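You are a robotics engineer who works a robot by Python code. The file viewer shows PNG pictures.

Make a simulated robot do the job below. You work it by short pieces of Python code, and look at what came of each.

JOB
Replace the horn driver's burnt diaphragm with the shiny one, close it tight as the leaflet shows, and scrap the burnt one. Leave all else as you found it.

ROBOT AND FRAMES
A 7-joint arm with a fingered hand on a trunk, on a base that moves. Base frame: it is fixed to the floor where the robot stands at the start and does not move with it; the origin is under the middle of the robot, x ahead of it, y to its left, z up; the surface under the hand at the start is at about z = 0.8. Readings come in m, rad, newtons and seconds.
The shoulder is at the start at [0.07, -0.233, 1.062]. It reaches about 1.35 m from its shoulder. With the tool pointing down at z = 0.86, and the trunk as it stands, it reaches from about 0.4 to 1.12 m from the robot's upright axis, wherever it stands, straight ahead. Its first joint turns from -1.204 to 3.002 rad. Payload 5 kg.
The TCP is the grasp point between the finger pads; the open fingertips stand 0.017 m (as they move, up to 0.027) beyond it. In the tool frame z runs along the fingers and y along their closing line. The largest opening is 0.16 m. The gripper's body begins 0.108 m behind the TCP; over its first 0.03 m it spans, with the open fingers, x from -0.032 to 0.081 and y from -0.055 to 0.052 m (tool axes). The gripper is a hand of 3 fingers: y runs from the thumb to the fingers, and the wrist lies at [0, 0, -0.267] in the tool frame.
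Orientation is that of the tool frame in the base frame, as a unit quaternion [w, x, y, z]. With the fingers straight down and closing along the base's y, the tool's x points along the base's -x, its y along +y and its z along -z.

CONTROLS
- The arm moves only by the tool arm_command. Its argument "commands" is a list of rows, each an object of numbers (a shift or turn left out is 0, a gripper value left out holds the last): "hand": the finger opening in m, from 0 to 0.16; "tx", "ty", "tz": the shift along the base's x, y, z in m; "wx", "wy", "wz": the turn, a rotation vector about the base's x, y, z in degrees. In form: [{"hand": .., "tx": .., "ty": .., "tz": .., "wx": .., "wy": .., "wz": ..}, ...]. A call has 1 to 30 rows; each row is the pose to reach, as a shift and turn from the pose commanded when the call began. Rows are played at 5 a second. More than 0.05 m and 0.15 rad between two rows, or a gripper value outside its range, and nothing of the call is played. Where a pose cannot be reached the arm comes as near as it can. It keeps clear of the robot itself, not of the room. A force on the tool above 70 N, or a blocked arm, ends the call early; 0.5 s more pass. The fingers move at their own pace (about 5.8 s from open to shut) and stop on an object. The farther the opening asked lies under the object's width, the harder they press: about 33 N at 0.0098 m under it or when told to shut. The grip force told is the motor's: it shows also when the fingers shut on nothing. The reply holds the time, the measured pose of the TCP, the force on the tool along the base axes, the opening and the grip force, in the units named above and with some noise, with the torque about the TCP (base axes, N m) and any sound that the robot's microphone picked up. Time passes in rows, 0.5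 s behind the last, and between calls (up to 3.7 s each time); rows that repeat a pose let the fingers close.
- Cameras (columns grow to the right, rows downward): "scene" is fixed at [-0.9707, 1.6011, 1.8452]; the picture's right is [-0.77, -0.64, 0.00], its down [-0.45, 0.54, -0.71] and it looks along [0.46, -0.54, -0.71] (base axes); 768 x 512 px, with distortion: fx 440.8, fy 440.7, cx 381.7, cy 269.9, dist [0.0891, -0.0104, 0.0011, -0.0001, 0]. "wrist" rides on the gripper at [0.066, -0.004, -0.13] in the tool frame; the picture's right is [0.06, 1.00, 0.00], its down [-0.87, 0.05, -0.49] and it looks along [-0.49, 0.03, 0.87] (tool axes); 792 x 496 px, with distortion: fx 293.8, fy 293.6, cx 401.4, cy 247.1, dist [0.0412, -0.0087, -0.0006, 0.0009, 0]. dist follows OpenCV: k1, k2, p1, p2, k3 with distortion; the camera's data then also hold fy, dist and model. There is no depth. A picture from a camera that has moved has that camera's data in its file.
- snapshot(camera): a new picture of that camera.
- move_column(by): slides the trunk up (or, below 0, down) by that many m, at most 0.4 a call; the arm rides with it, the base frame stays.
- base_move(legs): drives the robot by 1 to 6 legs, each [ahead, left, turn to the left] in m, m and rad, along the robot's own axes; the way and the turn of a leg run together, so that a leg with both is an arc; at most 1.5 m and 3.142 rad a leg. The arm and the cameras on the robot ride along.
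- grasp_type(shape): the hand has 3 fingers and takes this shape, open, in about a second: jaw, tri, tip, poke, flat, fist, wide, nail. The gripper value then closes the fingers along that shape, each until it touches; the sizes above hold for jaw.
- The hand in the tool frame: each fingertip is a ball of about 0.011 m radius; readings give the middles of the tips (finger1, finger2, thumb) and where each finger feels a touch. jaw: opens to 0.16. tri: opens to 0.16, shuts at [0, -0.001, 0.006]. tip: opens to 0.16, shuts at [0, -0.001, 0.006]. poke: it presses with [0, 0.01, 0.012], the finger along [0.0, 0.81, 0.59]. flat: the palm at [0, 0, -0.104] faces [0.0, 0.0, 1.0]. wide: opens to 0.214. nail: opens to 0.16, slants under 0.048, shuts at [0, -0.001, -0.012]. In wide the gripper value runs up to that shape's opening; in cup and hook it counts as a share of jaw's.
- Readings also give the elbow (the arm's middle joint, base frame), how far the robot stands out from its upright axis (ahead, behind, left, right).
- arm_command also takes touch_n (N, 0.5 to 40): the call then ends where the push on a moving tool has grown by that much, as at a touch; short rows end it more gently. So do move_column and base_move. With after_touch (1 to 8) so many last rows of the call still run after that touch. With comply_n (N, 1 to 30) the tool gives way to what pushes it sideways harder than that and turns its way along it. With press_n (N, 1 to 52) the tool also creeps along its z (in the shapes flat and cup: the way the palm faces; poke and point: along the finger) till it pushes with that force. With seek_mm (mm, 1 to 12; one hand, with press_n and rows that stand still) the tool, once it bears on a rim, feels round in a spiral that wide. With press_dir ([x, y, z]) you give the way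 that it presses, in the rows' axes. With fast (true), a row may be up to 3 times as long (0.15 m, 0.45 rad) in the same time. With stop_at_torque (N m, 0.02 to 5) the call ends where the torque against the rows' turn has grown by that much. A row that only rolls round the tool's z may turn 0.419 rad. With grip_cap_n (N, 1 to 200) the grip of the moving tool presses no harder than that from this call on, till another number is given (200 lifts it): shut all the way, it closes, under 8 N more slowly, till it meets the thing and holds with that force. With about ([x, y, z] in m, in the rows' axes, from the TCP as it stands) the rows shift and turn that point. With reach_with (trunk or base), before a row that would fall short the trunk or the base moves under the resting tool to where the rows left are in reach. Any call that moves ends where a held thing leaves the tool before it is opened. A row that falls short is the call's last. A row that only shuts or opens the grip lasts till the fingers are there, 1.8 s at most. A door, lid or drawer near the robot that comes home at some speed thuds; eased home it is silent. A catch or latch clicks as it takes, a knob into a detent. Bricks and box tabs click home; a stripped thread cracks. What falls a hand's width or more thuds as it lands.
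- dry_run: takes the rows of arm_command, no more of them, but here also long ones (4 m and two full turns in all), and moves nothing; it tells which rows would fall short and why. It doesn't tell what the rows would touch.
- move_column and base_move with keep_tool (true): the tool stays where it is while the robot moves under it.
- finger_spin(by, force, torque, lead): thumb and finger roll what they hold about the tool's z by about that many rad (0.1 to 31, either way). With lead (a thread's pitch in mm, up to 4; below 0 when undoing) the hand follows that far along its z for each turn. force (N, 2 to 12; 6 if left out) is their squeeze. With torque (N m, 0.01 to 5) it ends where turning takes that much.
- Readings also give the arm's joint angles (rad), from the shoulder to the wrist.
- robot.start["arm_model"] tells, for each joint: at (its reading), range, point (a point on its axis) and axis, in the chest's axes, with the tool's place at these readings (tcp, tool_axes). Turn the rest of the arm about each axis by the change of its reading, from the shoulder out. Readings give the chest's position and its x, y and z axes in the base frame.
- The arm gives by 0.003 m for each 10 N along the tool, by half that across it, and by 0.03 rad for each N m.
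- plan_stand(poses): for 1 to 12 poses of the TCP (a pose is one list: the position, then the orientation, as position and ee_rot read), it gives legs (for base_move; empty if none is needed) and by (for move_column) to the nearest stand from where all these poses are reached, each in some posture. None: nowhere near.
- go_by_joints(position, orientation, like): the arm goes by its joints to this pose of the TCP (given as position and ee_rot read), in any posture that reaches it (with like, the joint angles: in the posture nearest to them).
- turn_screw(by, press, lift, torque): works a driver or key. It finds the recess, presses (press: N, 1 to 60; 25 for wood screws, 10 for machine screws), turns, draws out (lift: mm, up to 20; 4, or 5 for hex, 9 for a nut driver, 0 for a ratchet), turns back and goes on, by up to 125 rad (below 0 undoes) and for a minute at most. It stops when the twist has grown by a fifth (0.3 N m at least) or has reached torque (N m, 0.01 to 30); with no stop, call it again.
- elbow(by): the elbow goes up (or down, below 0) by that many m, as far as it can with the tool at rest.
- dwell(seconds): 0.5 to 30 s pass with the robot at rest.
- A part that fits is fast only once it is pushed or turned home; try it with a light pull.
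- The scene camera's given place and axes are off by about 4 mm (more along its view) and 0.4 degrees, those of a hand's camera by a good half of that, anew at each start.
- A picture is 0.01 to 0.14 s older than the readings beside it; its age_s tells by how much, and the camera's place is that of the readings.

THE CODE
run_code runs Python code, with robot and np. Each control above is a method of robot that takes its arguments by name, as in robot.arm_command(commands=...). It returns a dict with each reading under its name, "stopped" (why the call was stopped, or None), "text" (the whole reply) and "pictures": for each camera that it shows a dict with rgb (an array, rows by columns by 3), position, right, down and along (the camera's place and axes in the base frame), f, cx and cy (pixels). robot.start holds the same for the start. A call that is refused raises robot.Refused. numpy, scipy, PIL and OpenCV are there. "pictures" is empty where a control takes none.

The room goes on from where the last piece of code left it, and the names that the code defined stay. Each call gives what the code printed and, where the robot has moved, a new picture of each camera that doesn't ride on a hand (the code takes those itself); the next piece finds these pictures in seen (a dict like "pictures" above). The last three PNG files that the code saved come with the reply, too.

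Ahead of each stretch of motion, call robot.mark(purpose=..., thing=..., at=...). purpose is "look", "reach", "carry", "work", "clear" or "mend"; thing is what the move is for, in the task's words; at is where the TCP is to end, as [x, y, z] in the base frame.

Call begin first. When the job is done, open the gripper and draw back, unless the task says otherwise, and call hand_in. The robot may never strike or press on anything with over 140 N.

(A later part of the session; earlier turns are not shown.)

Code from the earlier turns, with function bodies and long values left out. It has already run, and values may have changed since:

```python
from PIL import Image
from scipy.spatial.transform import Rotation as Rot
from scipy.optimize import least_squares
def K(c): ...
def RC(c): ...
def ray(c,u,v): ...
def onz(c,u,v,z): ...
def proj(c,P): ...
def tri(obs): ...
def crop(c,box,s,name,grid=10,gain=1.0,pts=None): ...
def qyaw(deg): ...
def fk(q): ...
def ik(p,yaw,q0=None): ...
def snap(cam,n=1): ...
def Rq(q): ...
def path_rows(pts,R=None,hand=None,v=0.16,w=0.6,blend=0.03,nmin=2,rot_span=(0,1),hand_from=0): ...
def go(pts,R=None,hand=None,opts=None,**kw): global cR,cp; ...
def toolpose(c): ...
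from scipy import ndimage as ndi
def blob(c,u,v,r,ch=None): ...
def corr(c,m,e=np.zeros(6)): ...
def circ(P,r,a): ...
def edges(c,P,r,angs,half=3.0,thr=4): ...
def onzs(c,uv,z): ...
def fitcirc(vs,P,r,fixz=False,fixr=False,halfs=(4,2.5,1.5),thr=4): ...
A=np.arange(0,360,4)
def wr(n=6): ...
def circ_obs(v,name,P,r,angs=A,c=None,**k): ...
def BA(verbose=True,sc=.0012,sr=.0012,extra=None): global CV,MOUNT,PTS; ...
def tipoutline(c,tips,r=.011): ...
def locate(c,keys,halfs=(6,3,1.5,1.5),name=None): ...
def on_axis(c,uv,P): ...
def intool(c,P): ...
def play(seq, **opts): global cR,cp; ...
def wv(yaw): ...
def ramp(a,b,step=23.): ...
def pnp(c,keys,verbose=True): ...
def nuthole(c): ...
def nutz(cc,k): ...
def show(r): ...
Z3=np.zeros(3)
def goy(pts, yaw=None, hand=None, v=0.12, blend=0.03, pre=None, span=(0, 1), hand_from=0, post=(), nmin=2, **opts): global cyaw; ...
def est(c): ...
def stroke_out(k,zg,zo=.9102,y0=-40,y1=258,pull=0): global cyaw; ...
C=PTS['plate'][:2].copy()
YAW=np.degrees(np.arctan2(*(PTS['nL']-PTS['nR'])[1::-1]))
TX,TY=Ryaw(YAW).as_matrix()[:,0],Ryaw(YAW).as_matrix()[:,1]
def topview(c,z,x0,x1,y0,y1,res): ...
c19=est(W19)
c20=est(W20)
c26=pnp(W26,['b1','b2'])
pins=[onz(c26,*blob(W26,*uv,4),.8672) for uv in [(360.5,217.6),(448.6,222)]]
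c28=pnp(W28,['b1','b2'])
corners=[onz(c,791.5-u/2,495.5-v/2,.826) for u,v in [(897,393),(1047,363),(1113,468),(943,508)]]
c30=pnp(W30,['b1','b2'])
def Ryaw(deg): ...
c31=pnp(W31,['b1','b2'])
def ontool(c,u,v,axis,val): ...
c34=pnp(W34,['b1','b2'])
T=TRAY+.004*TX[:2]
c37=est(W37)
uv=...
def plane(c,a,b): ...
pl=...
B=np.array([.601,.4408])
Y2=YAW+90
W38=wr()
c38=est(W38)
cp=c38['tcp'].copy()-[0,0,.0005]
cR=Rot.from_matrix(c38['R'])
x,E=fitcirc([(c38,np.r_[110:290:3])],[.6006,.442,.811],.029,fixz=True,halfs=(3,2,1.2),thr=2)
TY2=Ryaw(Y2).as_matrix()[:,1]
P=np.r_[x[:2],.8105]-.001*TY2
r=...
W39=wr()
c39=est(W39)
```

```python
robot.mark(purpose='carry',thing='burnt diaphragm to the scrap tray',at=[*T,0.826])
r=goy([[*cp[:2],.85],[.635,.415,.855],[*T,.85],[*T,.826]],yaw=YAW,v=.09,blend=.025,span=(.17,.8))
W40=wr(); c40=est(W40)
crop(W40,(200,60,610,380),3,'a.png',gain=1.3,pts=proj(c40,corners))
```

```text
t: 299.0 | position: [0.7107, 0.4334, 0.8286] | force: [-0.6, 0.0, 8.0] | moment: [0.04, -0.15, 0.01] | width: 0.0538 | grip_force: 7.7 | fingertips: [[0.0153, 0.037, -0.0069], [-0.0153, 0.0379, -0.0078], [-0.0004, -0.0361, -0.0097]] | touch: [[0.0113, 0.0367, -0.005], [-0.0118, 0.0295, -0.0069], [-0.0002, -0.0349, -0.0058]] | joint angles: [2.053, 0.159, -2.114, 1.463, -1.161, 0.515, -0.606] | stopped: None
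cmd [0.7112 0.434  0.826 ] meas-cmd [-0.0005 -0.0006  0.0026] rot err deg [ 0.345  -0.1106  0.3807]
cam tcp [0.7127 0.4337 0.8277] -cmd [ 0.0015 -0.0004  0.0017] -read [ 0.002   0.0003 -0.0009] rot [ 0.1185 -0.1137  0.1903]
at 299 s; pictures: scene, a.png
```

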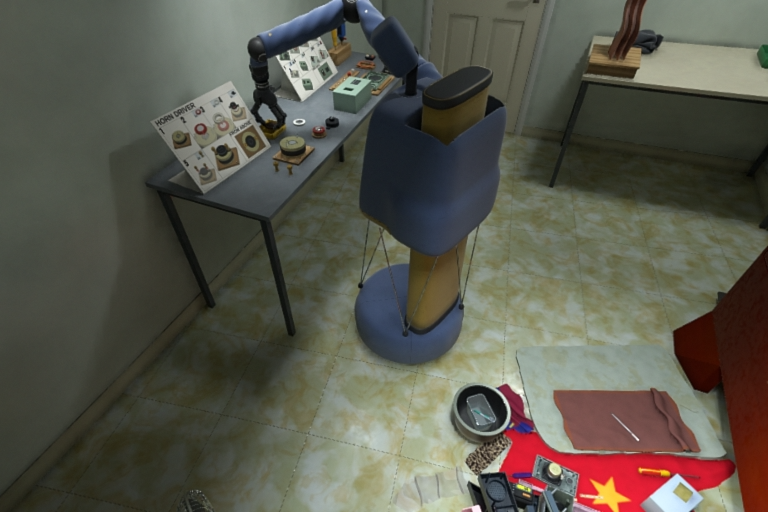

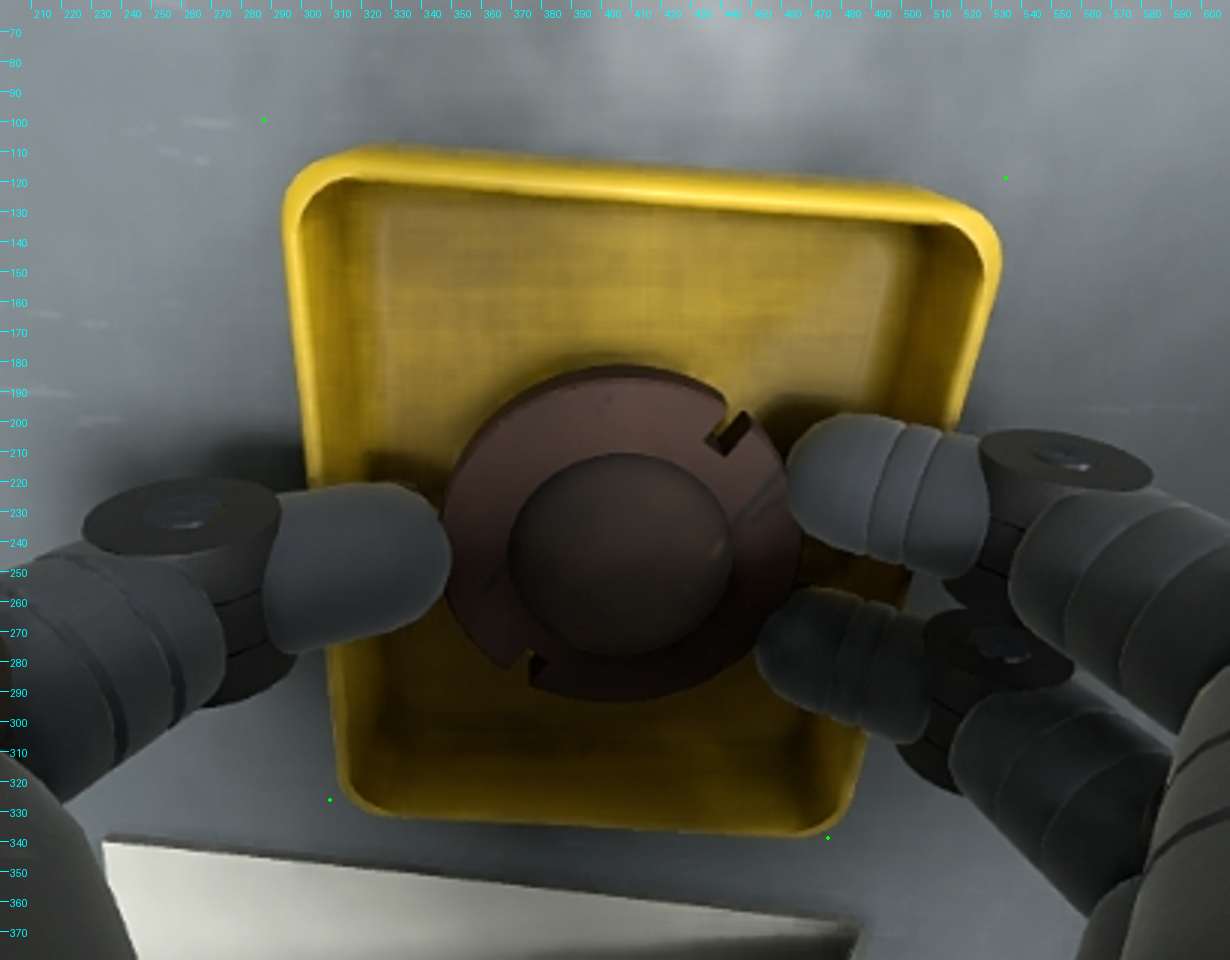

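```python
robot.mark(purpose='clear',thing='burnt diaphragm in the scrap tray',at=[*T,0.88])
P=cp.copy()
r=play([(P+[0,0,.005],Z3,None),(P+[0,0,.009],Z3,.059),(P+[0,0,.011],Z3,.059),(P+[0,0,.014],Z3,.059),(P+[0,0,.028],Z3,.066),(P+[0,-.003,.045],Z3,.07),(P+[-.004,-.01,.058],Z3,.07)])
W41=wr(); c41=est(W41)
crop(W41,(200,60,610,380),3,'a.png',gain=1.3)
for c,a,b in [(c19,(337.6,401.1),(415.3,403.4)),(c20,(348,344.2),(411.8,346.6))]:
    p,q=onz(c,*a,.8298),onz(c,*b,.8298); print((p+q)/2,np.degrees(np.arctan2(*(p-q)[1::-1])))
```

```text
t: 300.9 | position: [0.7073, 0.4244, 0.8818] | force: [0.0, 0.2, 0.0] | moment: [0.03, 0.0, 0.04] | width: 0.0705 | grip_force: 0.1 | fingertips: [[0.0147, 0.0446, 0.0047], [-0.0143, 0.0453, 0.0057], [0.0002, -0.0474, 0.004]] | joint angles: [2.114, 0.173, -2.096, 1.459, -1.213, 0.574, -0.639] | stopped: None
cmd [0.7072 0.424  0.884 ] meas-cmd [ 0.0001  0.0004 -0.0022] rot err deg [0.1353 0.1849 0.3807]
cam tcp [0.7086 0.4231 0.884 ] -cmd [ 0.0015 -0.0009  0.    ] -read [ 0.0013 -0.0013  0.0022] rot [0.1491 0.1271 0.2922]
[0.5183 0.3061 0.8298] 17.573231337535518
[0.5179 0.305  0.8298] 17.65595812847431
at 301 s; pictures: scene, a.png
```

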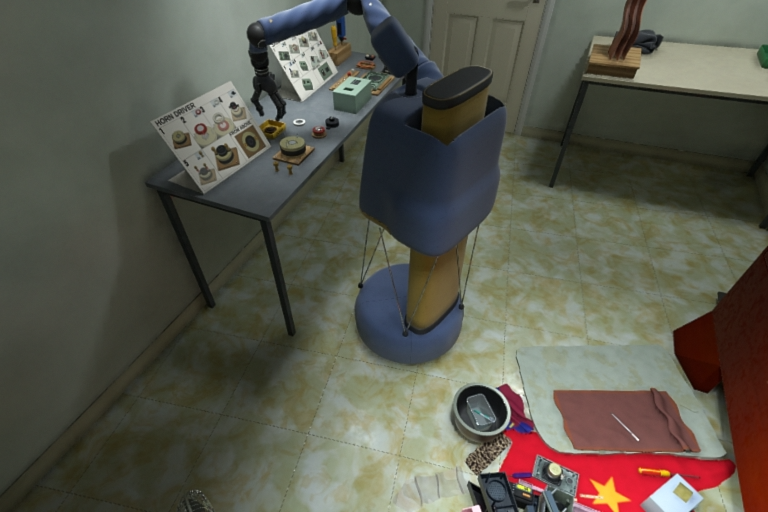

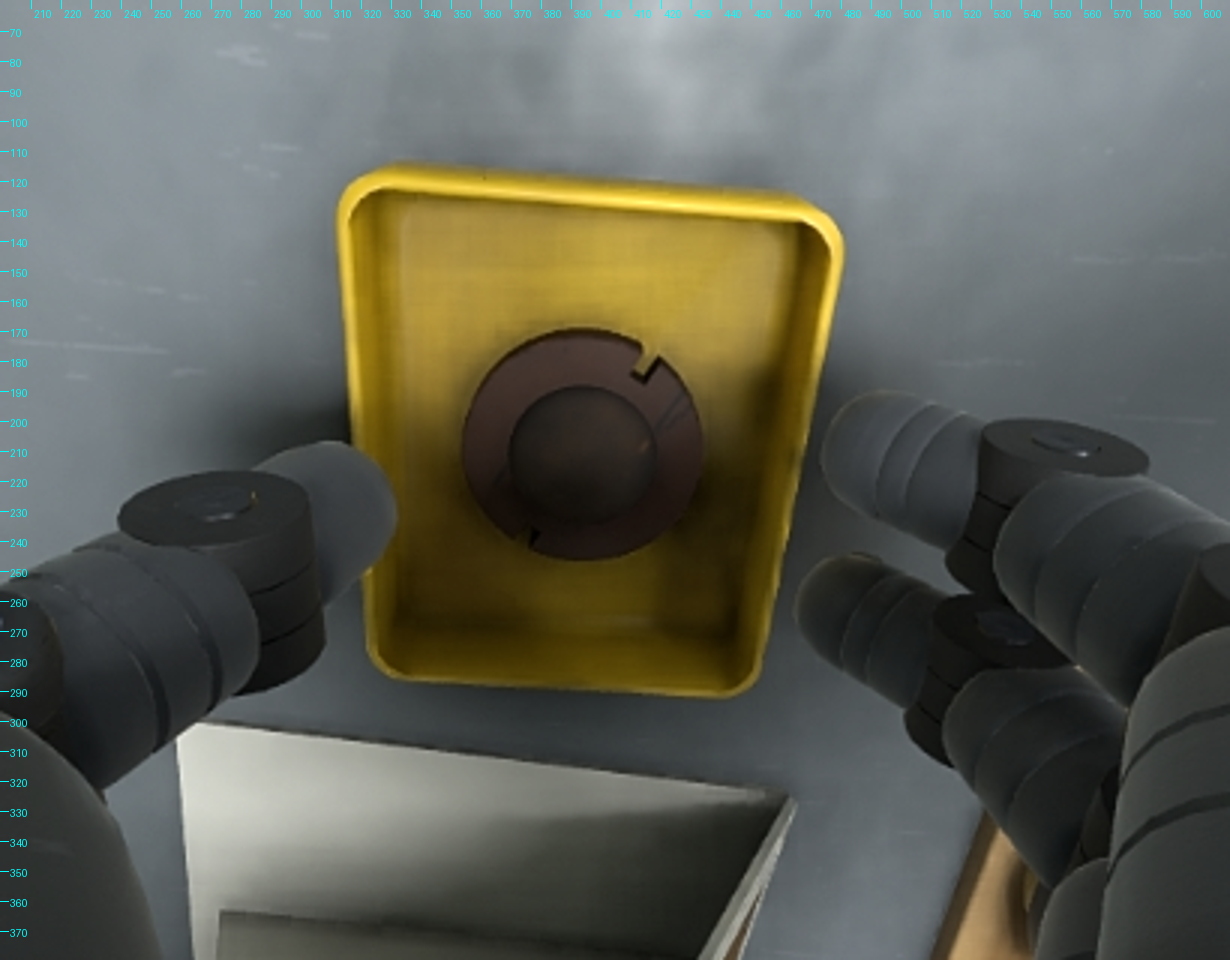

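```python
cp=cp+[.0005,-.0002,-.0007]; cR=Rot.from_rotvec(np.radians([.12,.12,.3]))*cR
N=np.array([.5181,.3050])
robot.mark(purpose='reach',thing='shiny diaphragm',at=[*N,0.837])
r=robot.grasp_type(shape='tip'); show(r)
P=N-.0016*TY[:2]
r=goy([[*P,.885],[*P,.856]],hand=.068,v=.12)
W42=wr(); c42=est(W42)
x,E=fitcirc([(c42,A)],[*N,.8298],.029,fixr=True,halfs=(4,2,1.2)); print(intool(c42,x))
x,E=fitcirc([(c42,A),(c19,A),(c20,A),(c38,np.r_[20:190:4]),(CV['W1'],A)],[*N,.8298],.029,halfs=(4,2,1.5)); print(intool(c42,x))
crop(W42,(290,130,510,300),6,'a.png',gain=1.1,pts=E[0])
Image.fromarray(W42['rgb']).resize((1584,992),Image.LANCZOS).save('b.png')
```

```text
t: 301.8 | position: [0.7071, 0.4245, 0.8818] | force: [-0.2, 1.1, 0.1] | moment: [0.02, -0.01, -0.01] | width: 0.1586 | grip_force: 0.1 | fingertips: [[0.0154, 0.0898, 0.0066], [-0.0154, 0.0885, 0.0066], [0.0005, -0.0902, 0.0052]] | joint angles: [2.114, 0.173, -2.096, 1.459, -1.213, 0.574, -0.639] | stopped: None
t: 305.5 | position: [0.5183, 0.3063, 0.8539] | force: [-0.8, 0.6, 0.4] | moment: [-0.06, -0.02, 0.01] | width: 0.068 | grip_force: 0.1 | fingertips: [[0.0154, 0.0452, 0.0062], [-0.0151, 0.0438, 0.0058], [-0.0002, -0.0461, 0.0047]] | joint angles: [2.187, 0.499, -2.04, 2.059, -1.192, 0.394, -0.37] | stopped: None
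cmd [0.5196 0.3055 0.856 ] meas-cmd [-0.0013  0.0008 -0.0021] rot err deg [-0.3203 -0.0496 -0.1922]
cam tcp [0.5203 0.3059 0.8555] -cmd [ 0.0007  0.0004 -0.0005] -read [ 0.002  -0.0004  0.0016] rot [-0.4146 -0.1067 -0.2573]
circle [517.41 306.24 827.41  29.  ] n [88] med 0.203
[-0.0009  0.0018  0.0273]
circle [518.14 304.75 829.88  28.81] n [79, 88, 89, 36, 90] med 0.263
[0.0008 0.0015 0.0248]
at 305 s; pictures: scene, a.png, b.png
```

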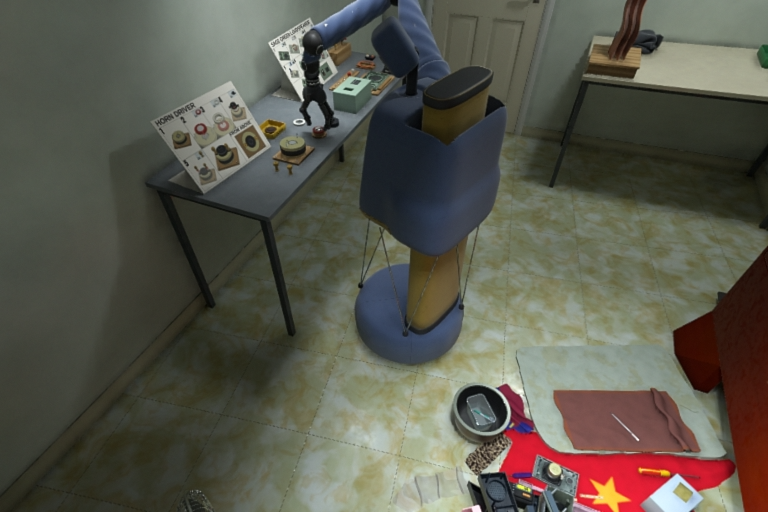

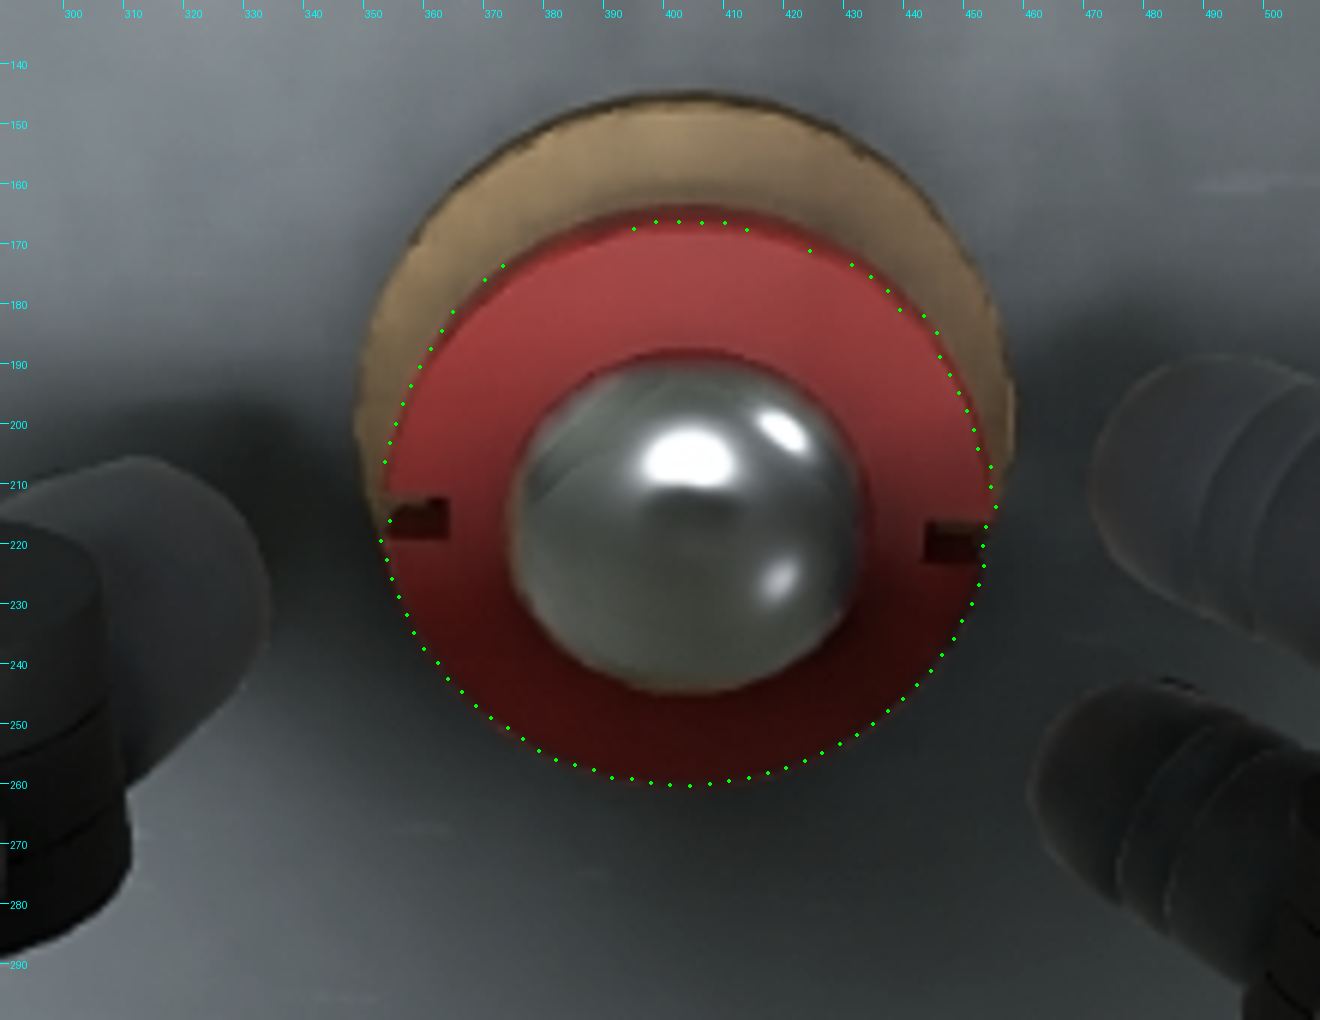

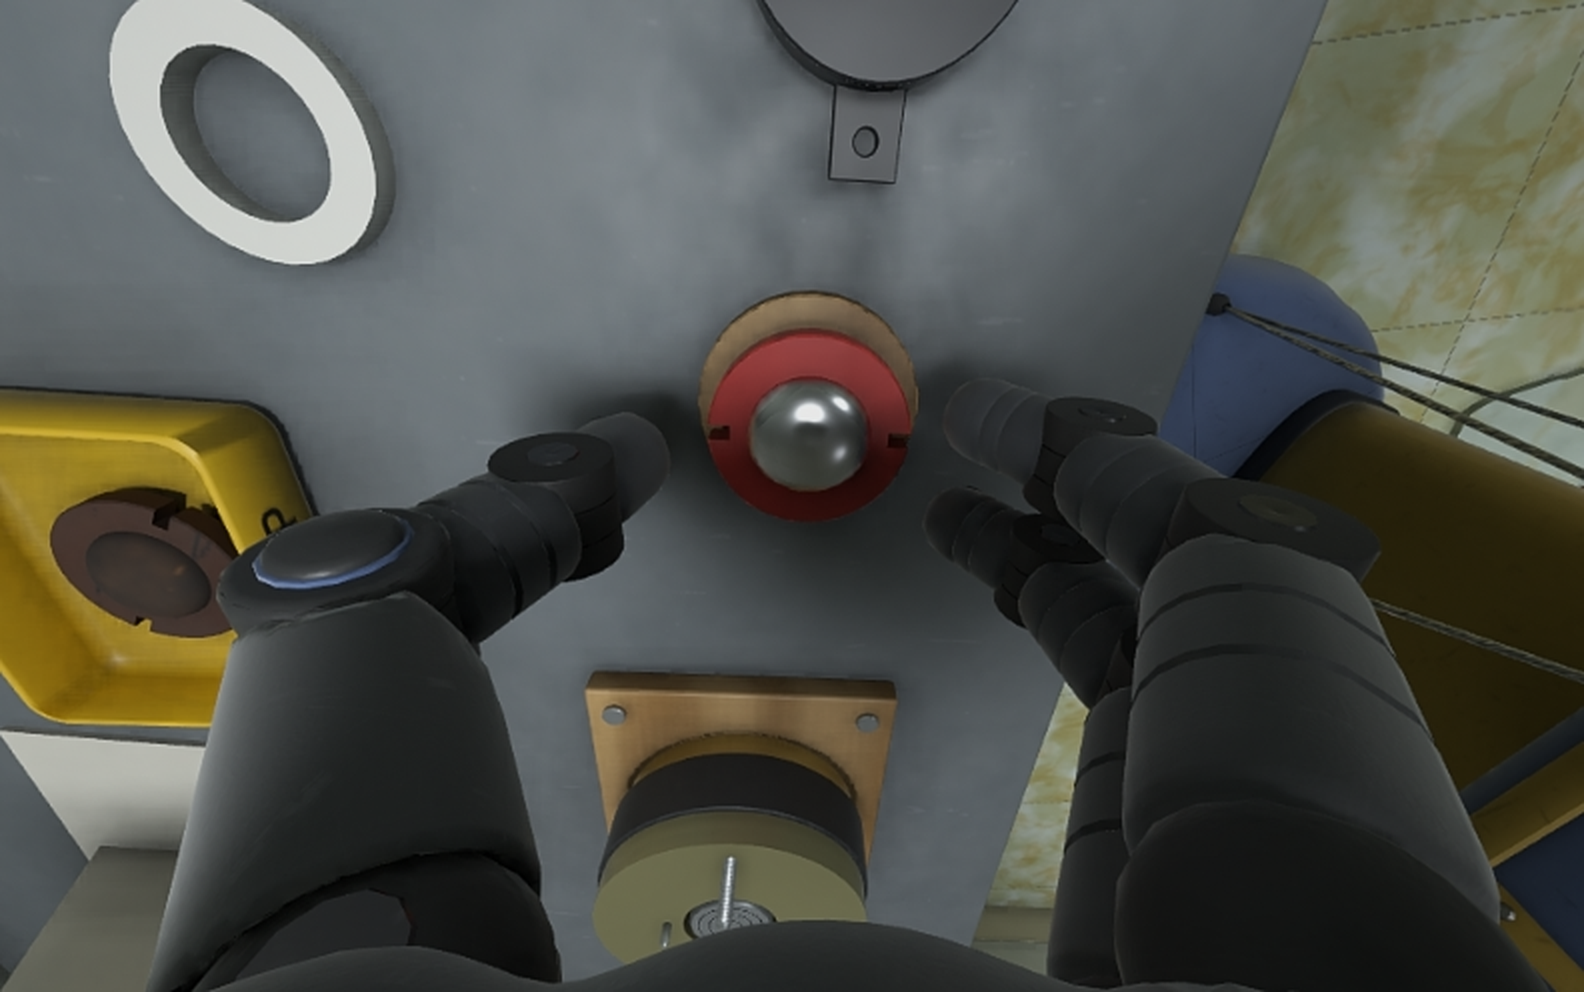

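```python
r=goy([cp-[0,0,.0177]],hand=.064,v=.05,post=(.04,.04),grip_cap_n=8)
W43=wr(); c43=est(W43)
crop(W43,(290,140,520,310),6,'a.png',gain=1.3)
```

```text
t: 307.5 | position: [0.5204, 0.3038, 0.8369] | force: [0.8, -0.8, -0.7] | mean force: [0.11, 0.08, 0.66] | moment: [0.0, 0.03, -0.04] | width: 0.05 | grip_force: 8.2 | fingertips: [[0.0148, 0.0348, 0.0058], [-0.0145, 0.0351, 0.0061], [0.0003, -0.0372, 0.0057]] | touch: [[0.0107, 0.028, 0.0069], [-0.0109, 0.0276, 0.0066], [-0.0001, -0.0275, 0.0075]] | joint angles: [2.169, 0.496, -2.058, 2.066, -1.173, 0.368, -0.363] | stopped: None
cmd [0.5196 0.3055 0.8383] meas-cmd [ 0.0008 -0.0017 -0.0014] rot err deg [-0.1601 -0.0248 -0.1922]
cam tcp [0.5213 0.3063 0.8377] -cmd [ 0.0016  0.0008 -0.0006] -read [0.0009 0.0025 0.0008] rot [-0.2851 -0.1484 -0.1777]
at 308 s; pictures: scene, a.png
```

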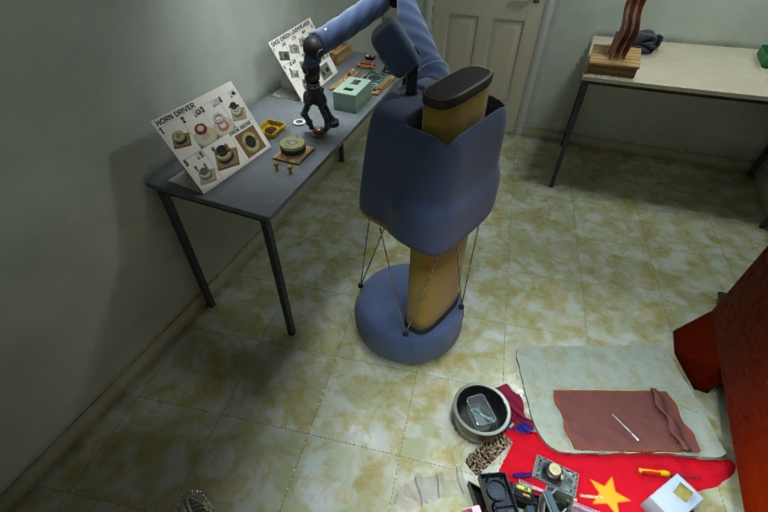

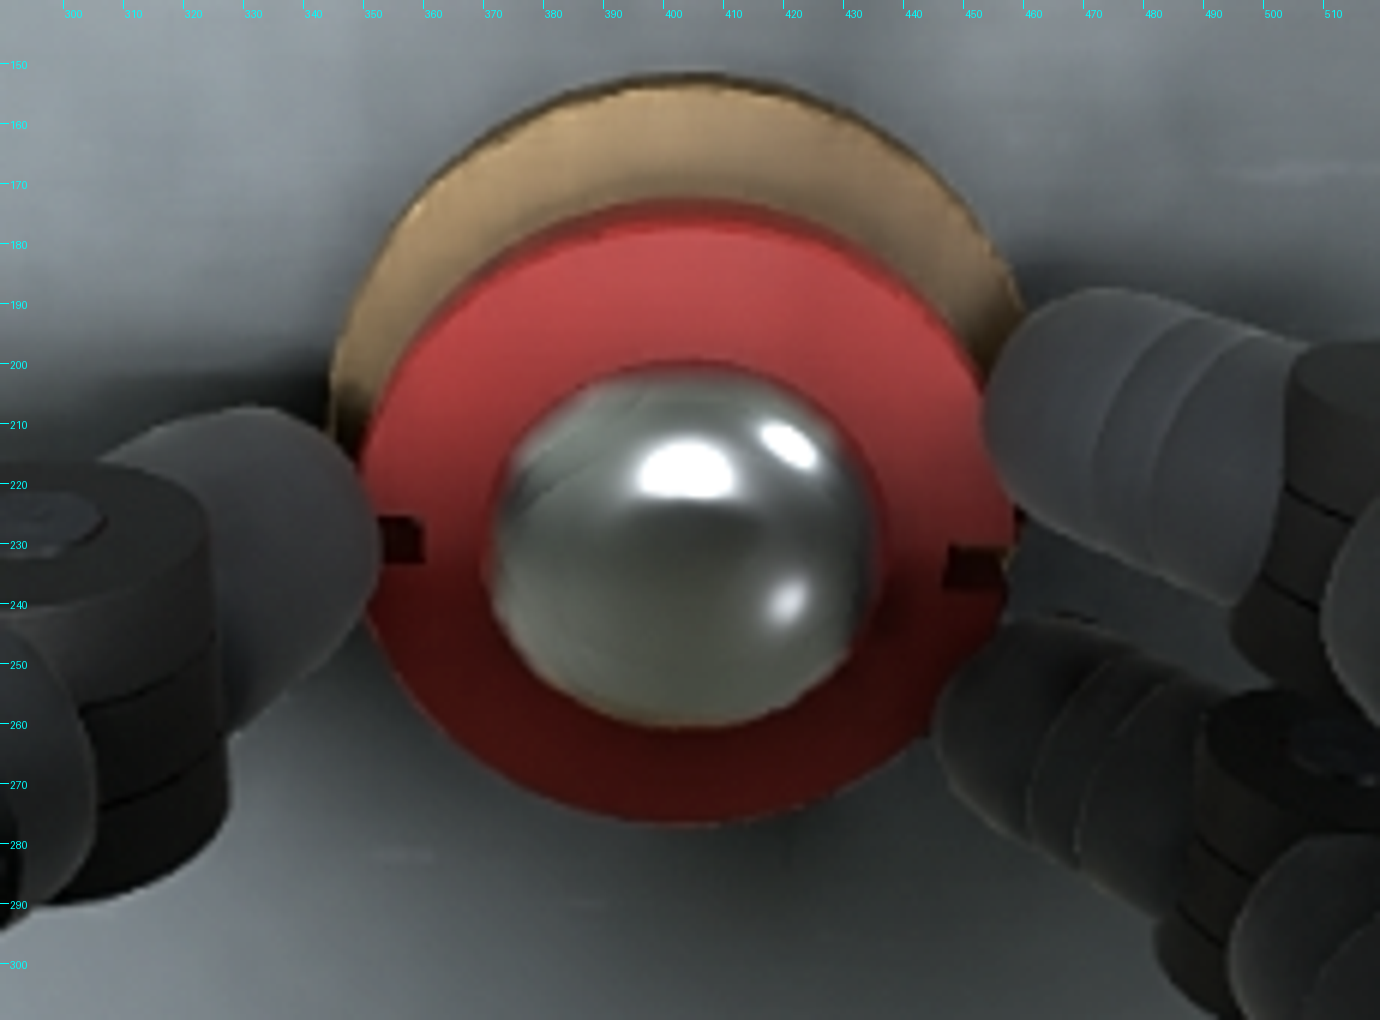

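```python
robot.mark(purpose='carry',thing='shiny diaphragm onto the driver pins',at=[*C,0.879])
cR=Rot.from_rotvec(np.radians([-.25,-.08,-.19]))*cR
P=C-.0013*TY[:2]
r=goy([[*cp[:2],.922],[*P,.922],[*P,.889]],v=.12,blend=.03)
W44=wr(10); c44=pnp(W44,['b1','b2'])
crop(W44,(290,140,520,310),6,'a.png',gain=1.3)
```

```text
t: 311.8 | position: [0.4785, 0.5003, 0.8876] | force: [-0.8, -0.2, -1.1] | moment: [0.01, 0.04, 0.01] | width: 0.05 | grip_force: 8.0 | fingertips: [[0.0148, 0.0348, 0.0058], [-0.0145, 0.0351, 0.0061], [0.0003, -0.0372, 0.0057]] | touch: [[0.0113, 0.027, 0.0074], [-0.0108, 0.0283, 0.0067], [0.0005, -0.0277, 0.0075]] | joint angles: [2.176, 0.197, -1.887, 1.958, -1.169, 0.478, -0.12] | stopped: None
cmd [0.478  0.5018 0.889 ] meas-cmd [ 0.0005 -0.0015 -0.0014] rot err deg [0.0429 0.2525 0.128 ]
cam tcp [0.4798 0.5013 0.8887] -cmd [ 0.0018 -0.0005 -0.0003] -read [0.0013 0.001  0.0011] rot [-0.0164  0.2267  0.0937]
pnp tcp [0.4793 0.501  0.8884] -cmd [ 0.0012 -0.0008 -0.0006] rot-cmd [0.0125 0.2399 0.059 ] px 0.08
at 312 s; pictures: scene, a.png
```

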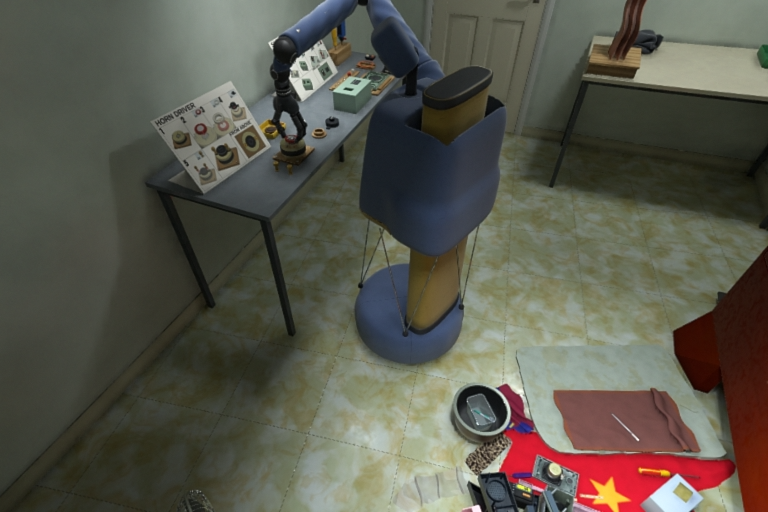

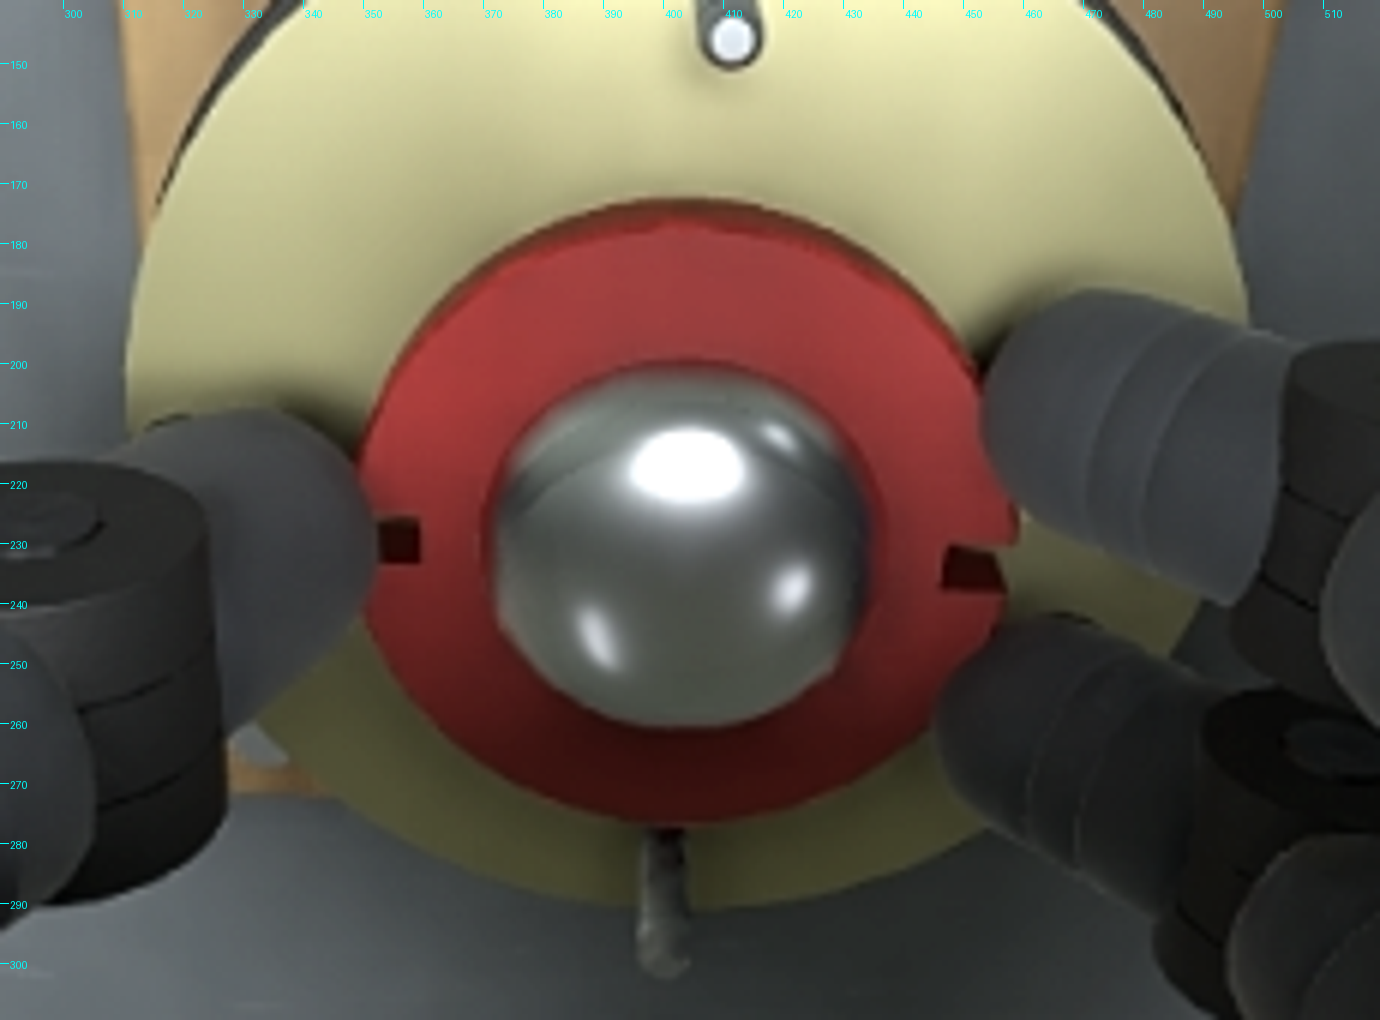

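```python
def edge1(c,p,q,ch=0,w=1.5):
    p=np.array(p,float);q=np.array(q,float);d=(q-p)/np.linalg.norm(q-p);n=np.array([-d[1],d[0]]);t=np.linspace(0,1,200)
    g=c['rgb'][:,:,ch].astype(float)
    pr=np.mean([ndi.map_coordinates(g,((p+k*n)[None]+t[:,None]*(q-p)).T[::-1],order=1) for k in np.linspace(-w,w,5)],0)
    m=(pr[:20].mean()+pr[-20:].mean())/2; i=np.argmax(np.sign(pr-m)!=np.sign(pr[0]-m)); return p+t[i]*(q-p)
def notches(c,L,Rr,z):
    # L,Rr: rough inner far corners of the two notches
    out=[]
    for (u,v),s in ((L,-1),(Rr,1)):
        a=edge1(c,(u-3*s,v-3),(u+3*s,v-3),w=1); b=edge1(c,(u+3.5*s,v-2.5),(u+3.5*s,v+3))
        pa,pb=onz(c,*a,z),onz(c,*b,z); out.append(((pb-np.r_[C,0])@TX*1000,(pa-np.r_[C,0])@TY*1000))
    return np.array(out)
print('pins',[((p-np.r_[C,0])@TX*1000,(p-np.r_[C,0])@TY*1000) for p in pins])
for v,c,uv in [('30',c30,[(358.7,215.3),(446.1,220)]),('31',c31,[(354.7,235.2),(453.8,238.8)]),('34',c34,[(351.5,241.6),(455.3,246.8)])]:
    for z in (.8672,): print(v,[((onz(c,*blob(c,*q,4),z)-np.r_[C,0])@np.array([TX,TY]).T*1000).round(2) for q in uv])
print('pin tip',tri([(c30,358.7,215.3),(c42,333.5,462)]))
print('burnt 34',notches(c34,(356.3,246.2),(451,251.5),.8677))
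print('burnt 28',notches(c28,(361.4,230),(446,234.8),.8677))
for dz in (.0065,.007,.0075):
    z=c44['tcp'][2]-dz; print(dz,notches(c44,(359.3,233.3),(446.5,237.6),z))
    x,E=fitcirc([(c44,np.r_[45:160:3])],[*C,z],.029,fixz=True,fixr=True); print((x[:3]-np.r_[C,0])@np.array([TX,TY]).T*1000)
    x,E=fitcirc([(c44,np.r_[240:350:3])],[*C,z-.007],.029,fixz=True,fixr=True,halfs=(3,1.5,1)); print((x[:3]-np.r_[C,0])@np.array([TX,TY]).T*1000)
print('stud tip',[on_axis(c,blob(c,*q,5,2),PTS['nR']) for c,q in [(c44,(411.3,145.8)),(c26,(411.8,143))]])
```

```text
pins [(np.float64(-0.22524548325823524), np.float64(-25.155129284960534)), (np.float64(-0.2527116450722171), np.float64(25.170721838218086))]
30 [array([  0.02, -25.34]), array([-0.17, 25.19])]
31 [array([ -0.25, -25.13]), array([-0.35, 25.14])]
34 [array([ -0.23, -25.06]), array([-0.35, 25.08])]
pin tip (array([0.4999, 0.5129, 0.8583]), [0.000569467643294359, 0.0005694676432946107])
burnt 34 [[ -1.0284 -22.5231]
 [ -1.2623  22.4161]]
burnt 28 [[ -2.81   -22.4375]
 [ -1.0943  24.055 ]]
0.0065 [[ -0.903  -23.593 ]
 [ -0.8736  21.5345]]
circle [478.34 499.67 881.95  29.  ] n [39] med 0.077
[ 2.0965 -0.9412]
circle [478.13 500.5  874.95  29.  ] n [37] med 0.052
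[ 1.2497 -0.9911]
0.007 [[ -1.1596 -23.6526]
 [ -1.1301  21.6404]]
circle [478.22 500.03 881.45  29.  ] n [39] med 0.071
[ 1.7214 -0.9361]
circle [478.09 500.61 874.45  29.  ] n [37] med 0.048
[ 1.1258 -0.9866]
0.0075 [[ -1.4162 -23.7121]
 [ -1.3866  21.7464]]
circle [478.11 500.39 880.95  29.  ] n [39] med 0.066
[ 1.3454 -0.9334]
circle [478.04 500.72 873.95  29.  ] n [37] med 0.048
[ 1.0069 -0.9711]
stud tip [array([0.4902, 0.4594, 0.8821]), array([0.4902, 0.4593, 0.8828])]
at 312 s; pictures: none, as the robot has not moved
```

```python
r=goy([cp-.0013*TX+.001*TY-[0,0,.0055]],v=.02)
W45=wr(10); c45=pnp(W45,['b1','b2'])
z=c45['tcp'][2]-.0071; print(notches(c45,(359.3,233.3),(446.5,237.6),z))
crop(W45,(290,140,520,310),6,'a.png',gain=1.3)
```

```text
t: 312.8 | position: [0.4749, 0.5013, 0.8834] | force: [0.5, 0.0, -0.7] | moment: [-0.03, -0.01, 0.01] | width: 0.05 | grip_force: 8.3 | fingertips: [[0.0148, 0.0348, 0.0058], [-0.0145, 0.0351, 0.0061], [0.0003, -0.0372, 0.0057]] | touch: [[0.0108, 0.0282, 0.0069], [-0.0105, 0.028, 0.0067], [-0.0009, -0.0278, 0.0069]] | joint angles: [2.169, 0.194, -1.887, 1.962, -1.166, 0.469, -0.115] | stopped: None
cmd [0.4767 0.5027 0.8835] meas-cmd [-0.0018 -0.0014 -0.0001] rot err deg [0.0429 0.2525 0.128 ]
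cam tcp [0.4768 0.5025 0.8831] -cmd [ 0.0001 -0.0002 -0.0004] -read [ 0.0019  0.0012 -0.0003] rot [0.0093 0.159  0.0577]
pnp tcp [0.4776 0.5023 0.8829] -cmd [ 0.0009 -0.0004 -0.0006] rot-cmd [0.031  0.1935 0.0436] px 0.08
[[ -2.9482 -22.4892]
 [ -2.8937  22.8347]]
at 313 s; pictures: scene, a.png
```

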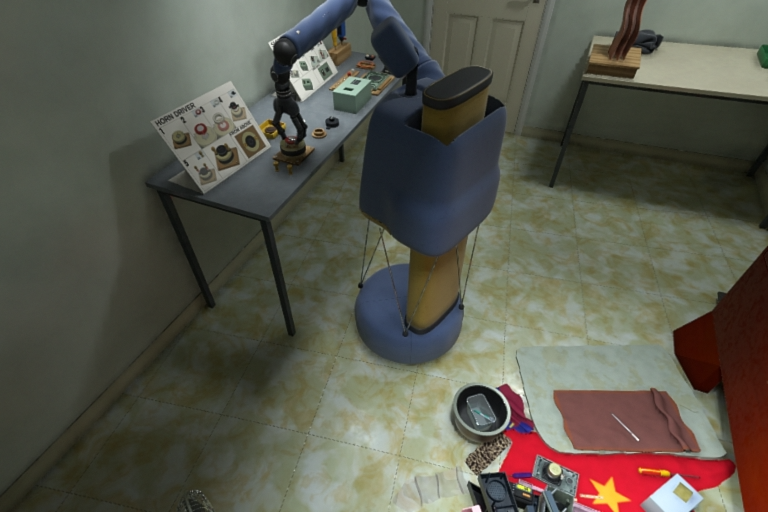

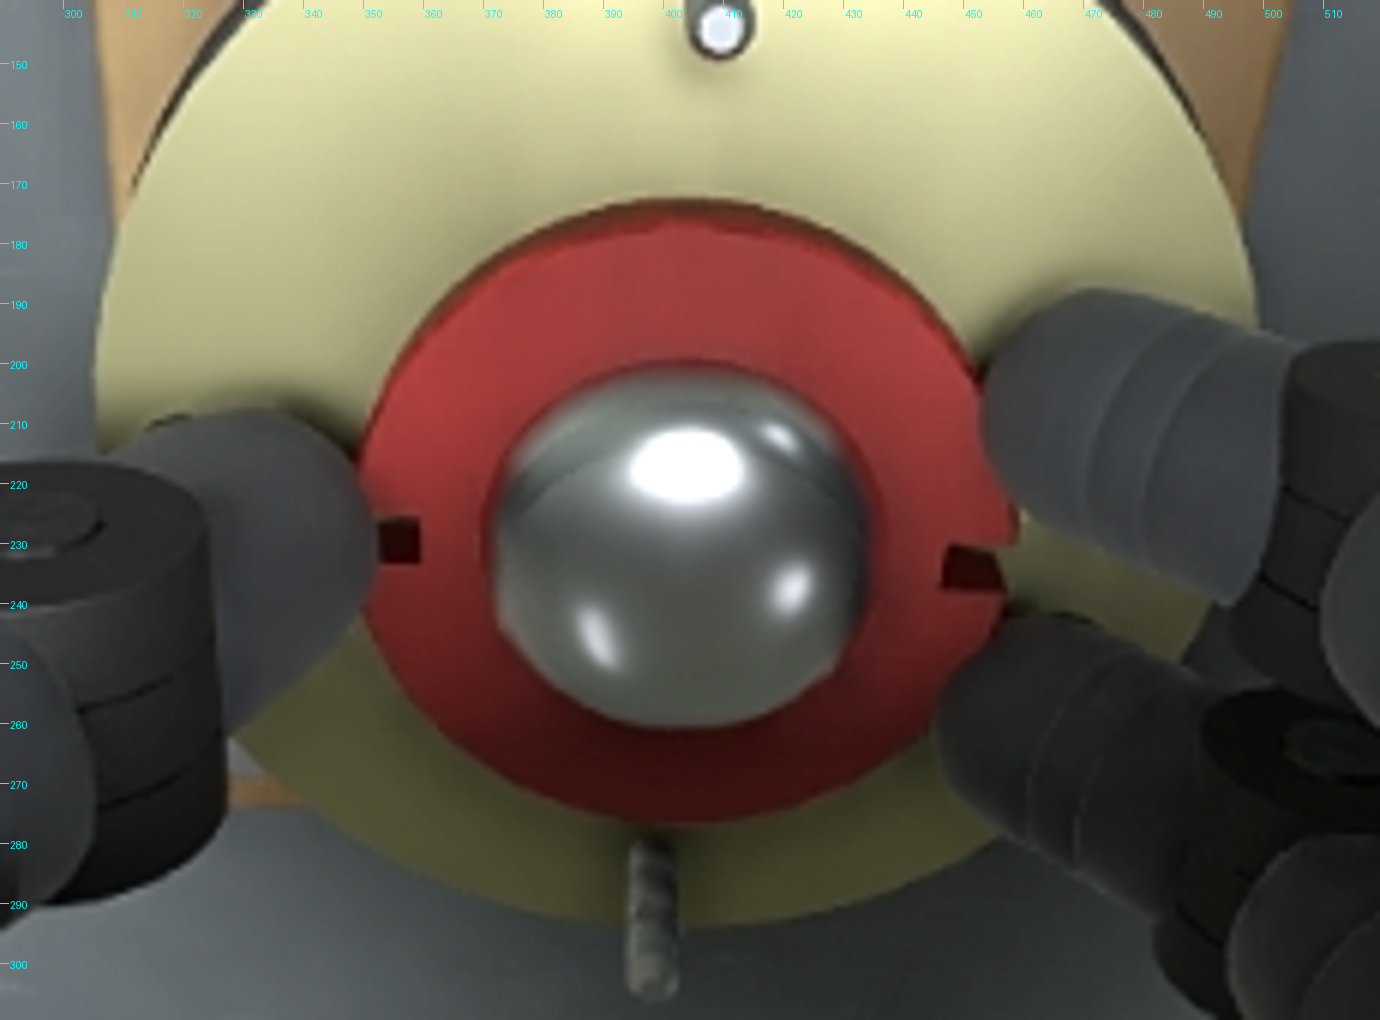

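```python
Pk=cp+.0003*TX
r=play([(Pk-[0,0,.0007*i],Z3,None) for i in range(1,11)],touch_n=2.5)
W46=wr(10); c46=pnp(W46,['b1','b2'])
z=c46['tcp'][2]-.0071; print(notches(c46,(359.3,233.3),(446.5,237.6),z))
crop(W46,(290,140,520,310),6,'a.png',gain=1.3)
```

```text
t: 314.9 | position: [0.4778, 0.5017, 0.8778] | force: [0.2, 0.9, 0.2] | moment: [-0.03, 0.03, 0.03] | width: 0.05 | grip_force: 7.8 | fingertips: [[0.0148, 0.0348, 0.0058], [-0.0145, 0.0351, 0.0061], [0.0003, -0.0372, 0.0057]] | touch: [[0.0118, 0.0275, 0.0088], [-0.0109, 0.0273, 0.0074], [-0.0001, -0.0276, 0.0069]] | joint angles: [2.164, 0.195, -1.888, 1.963, -1.166, 0.463, -0.113] | stopped in row 8: the force on the tool changed by as much as was asked; the commanded pose now lies on the row's line, as far along as the tool got | stopped: stopped in row 8: the force on the tool changed by as much as was asked; the commanded pose now lies on the row's line, as far along as the tool got
cmd [0.4768 0.5024 0.8765] meas-cmd [ 0.001  -0.0007  0.0013] rot err deg [0.0429 0.2525 0.128 ]
cam tcp [0.4776 0.5016 0.8795] -cmd [ 0.0008 -0.0009  0.003 ] -read [-0.0002 -0.0001  0.0017] rot [0.0471 0.3223 0.0937]
pnp tcp [0.4773 0.5018 0.879 ] -cmd [ 0.0005 -0.0006  0.0025] rot-cmd [0.0433 0.2913 0.0458] px 0.09
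[[ -2.5279 -22.2299]
 [ -2.576   23.0482]]
at 315 s; pictures: scene, a.png
```

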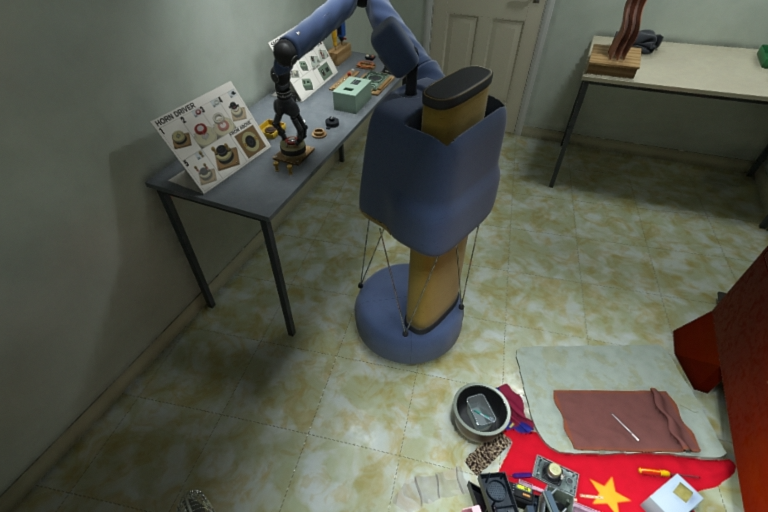

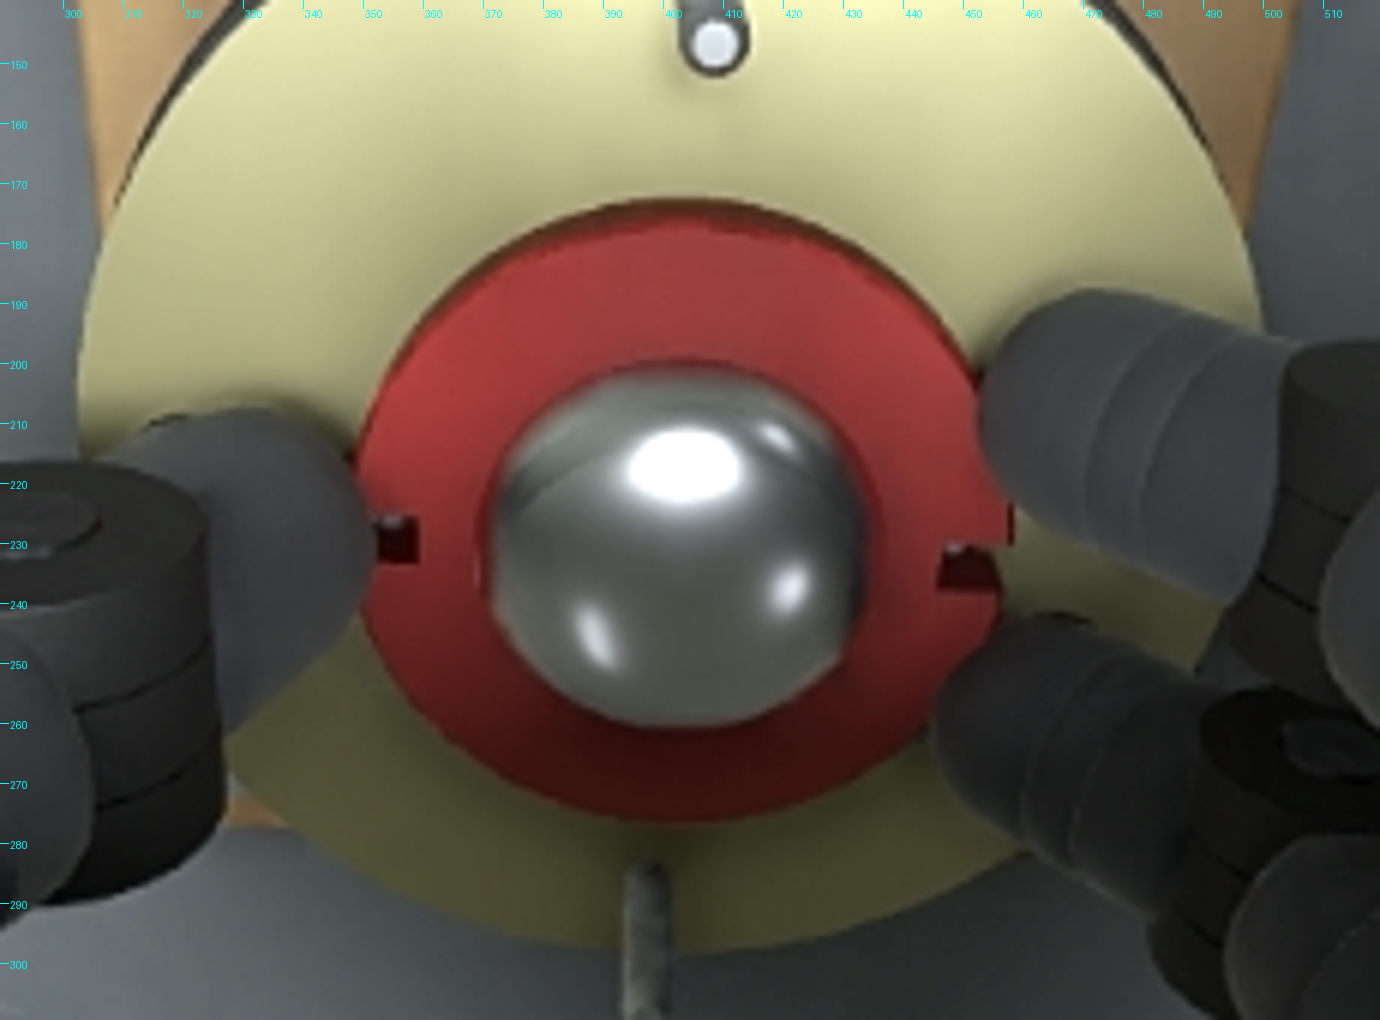

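```python
cp=c46['tcp'].copy(); cR=Rot.from_matrix(c46['R'])
robot.mark(purpose='clear',thing='shiny diaphragm on the driver',at=[*C,0.91])
r=goy([cp+[0,0,.03]],pre=[.064,.064],v=.08)
W47=wr(10); c47=pnp(W47,['b1','b2'])
crop(W47,(330,145,470,270),9,'a.png',gain=1.3,pts=list(proj(c47,circ([.4767,.5016,.8677],.029,A)))+list(proj(c47,pins)))
x,E=fitcirc([(c47,np.r_[25:190:3])],[*C,.8677],.029,fixz=True); print((x[:3]-np.r_[C,0])@np.array([TX,TY]).T*1000)
```

```text
t: 317.1 | position: [0.4774, 0.5014, 0.9084] | force: [-0.3, 0.9, -0.1] | moment: [0.05, 0.01, 0.0] | width: 0.0636 | grip_force: 0.1 | fingertips: [[0.015, 0.0425, 0.0055], [-0.0154, 0.0416, 0.006], [0.0011, -0.0438, 0.0052]] | joint angles: [2.196, 0.201, -1.864, 1.95, -1.189, 0.508, -0.127] | stopped: None
cmd [0.4773 0.5018 0.909 ] meas-cmd [ 0.0001 -0.0004 -0.0006] rot err deg [0.0676 0.0924 0.128 ]
cam tcp [0.4778 0.503  0.9112] -cmd [0.0005 0.0011 0.0021] -read [0.0004 0.0016 0.0028] rot [0.0988 0.09   0.1521]
pnp tcp [0.4773 0.5023 0.9096] -cmd [-0.      0.0005  0.0005] rot-cmd [0.0854 0.0955 0.087 ] px 0.08
circle [476.52 501.57 867.7   29.07] n [55] med 0.071
[-0.2575  0.2181]
at 317 s; pictures: scene, a.png
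```

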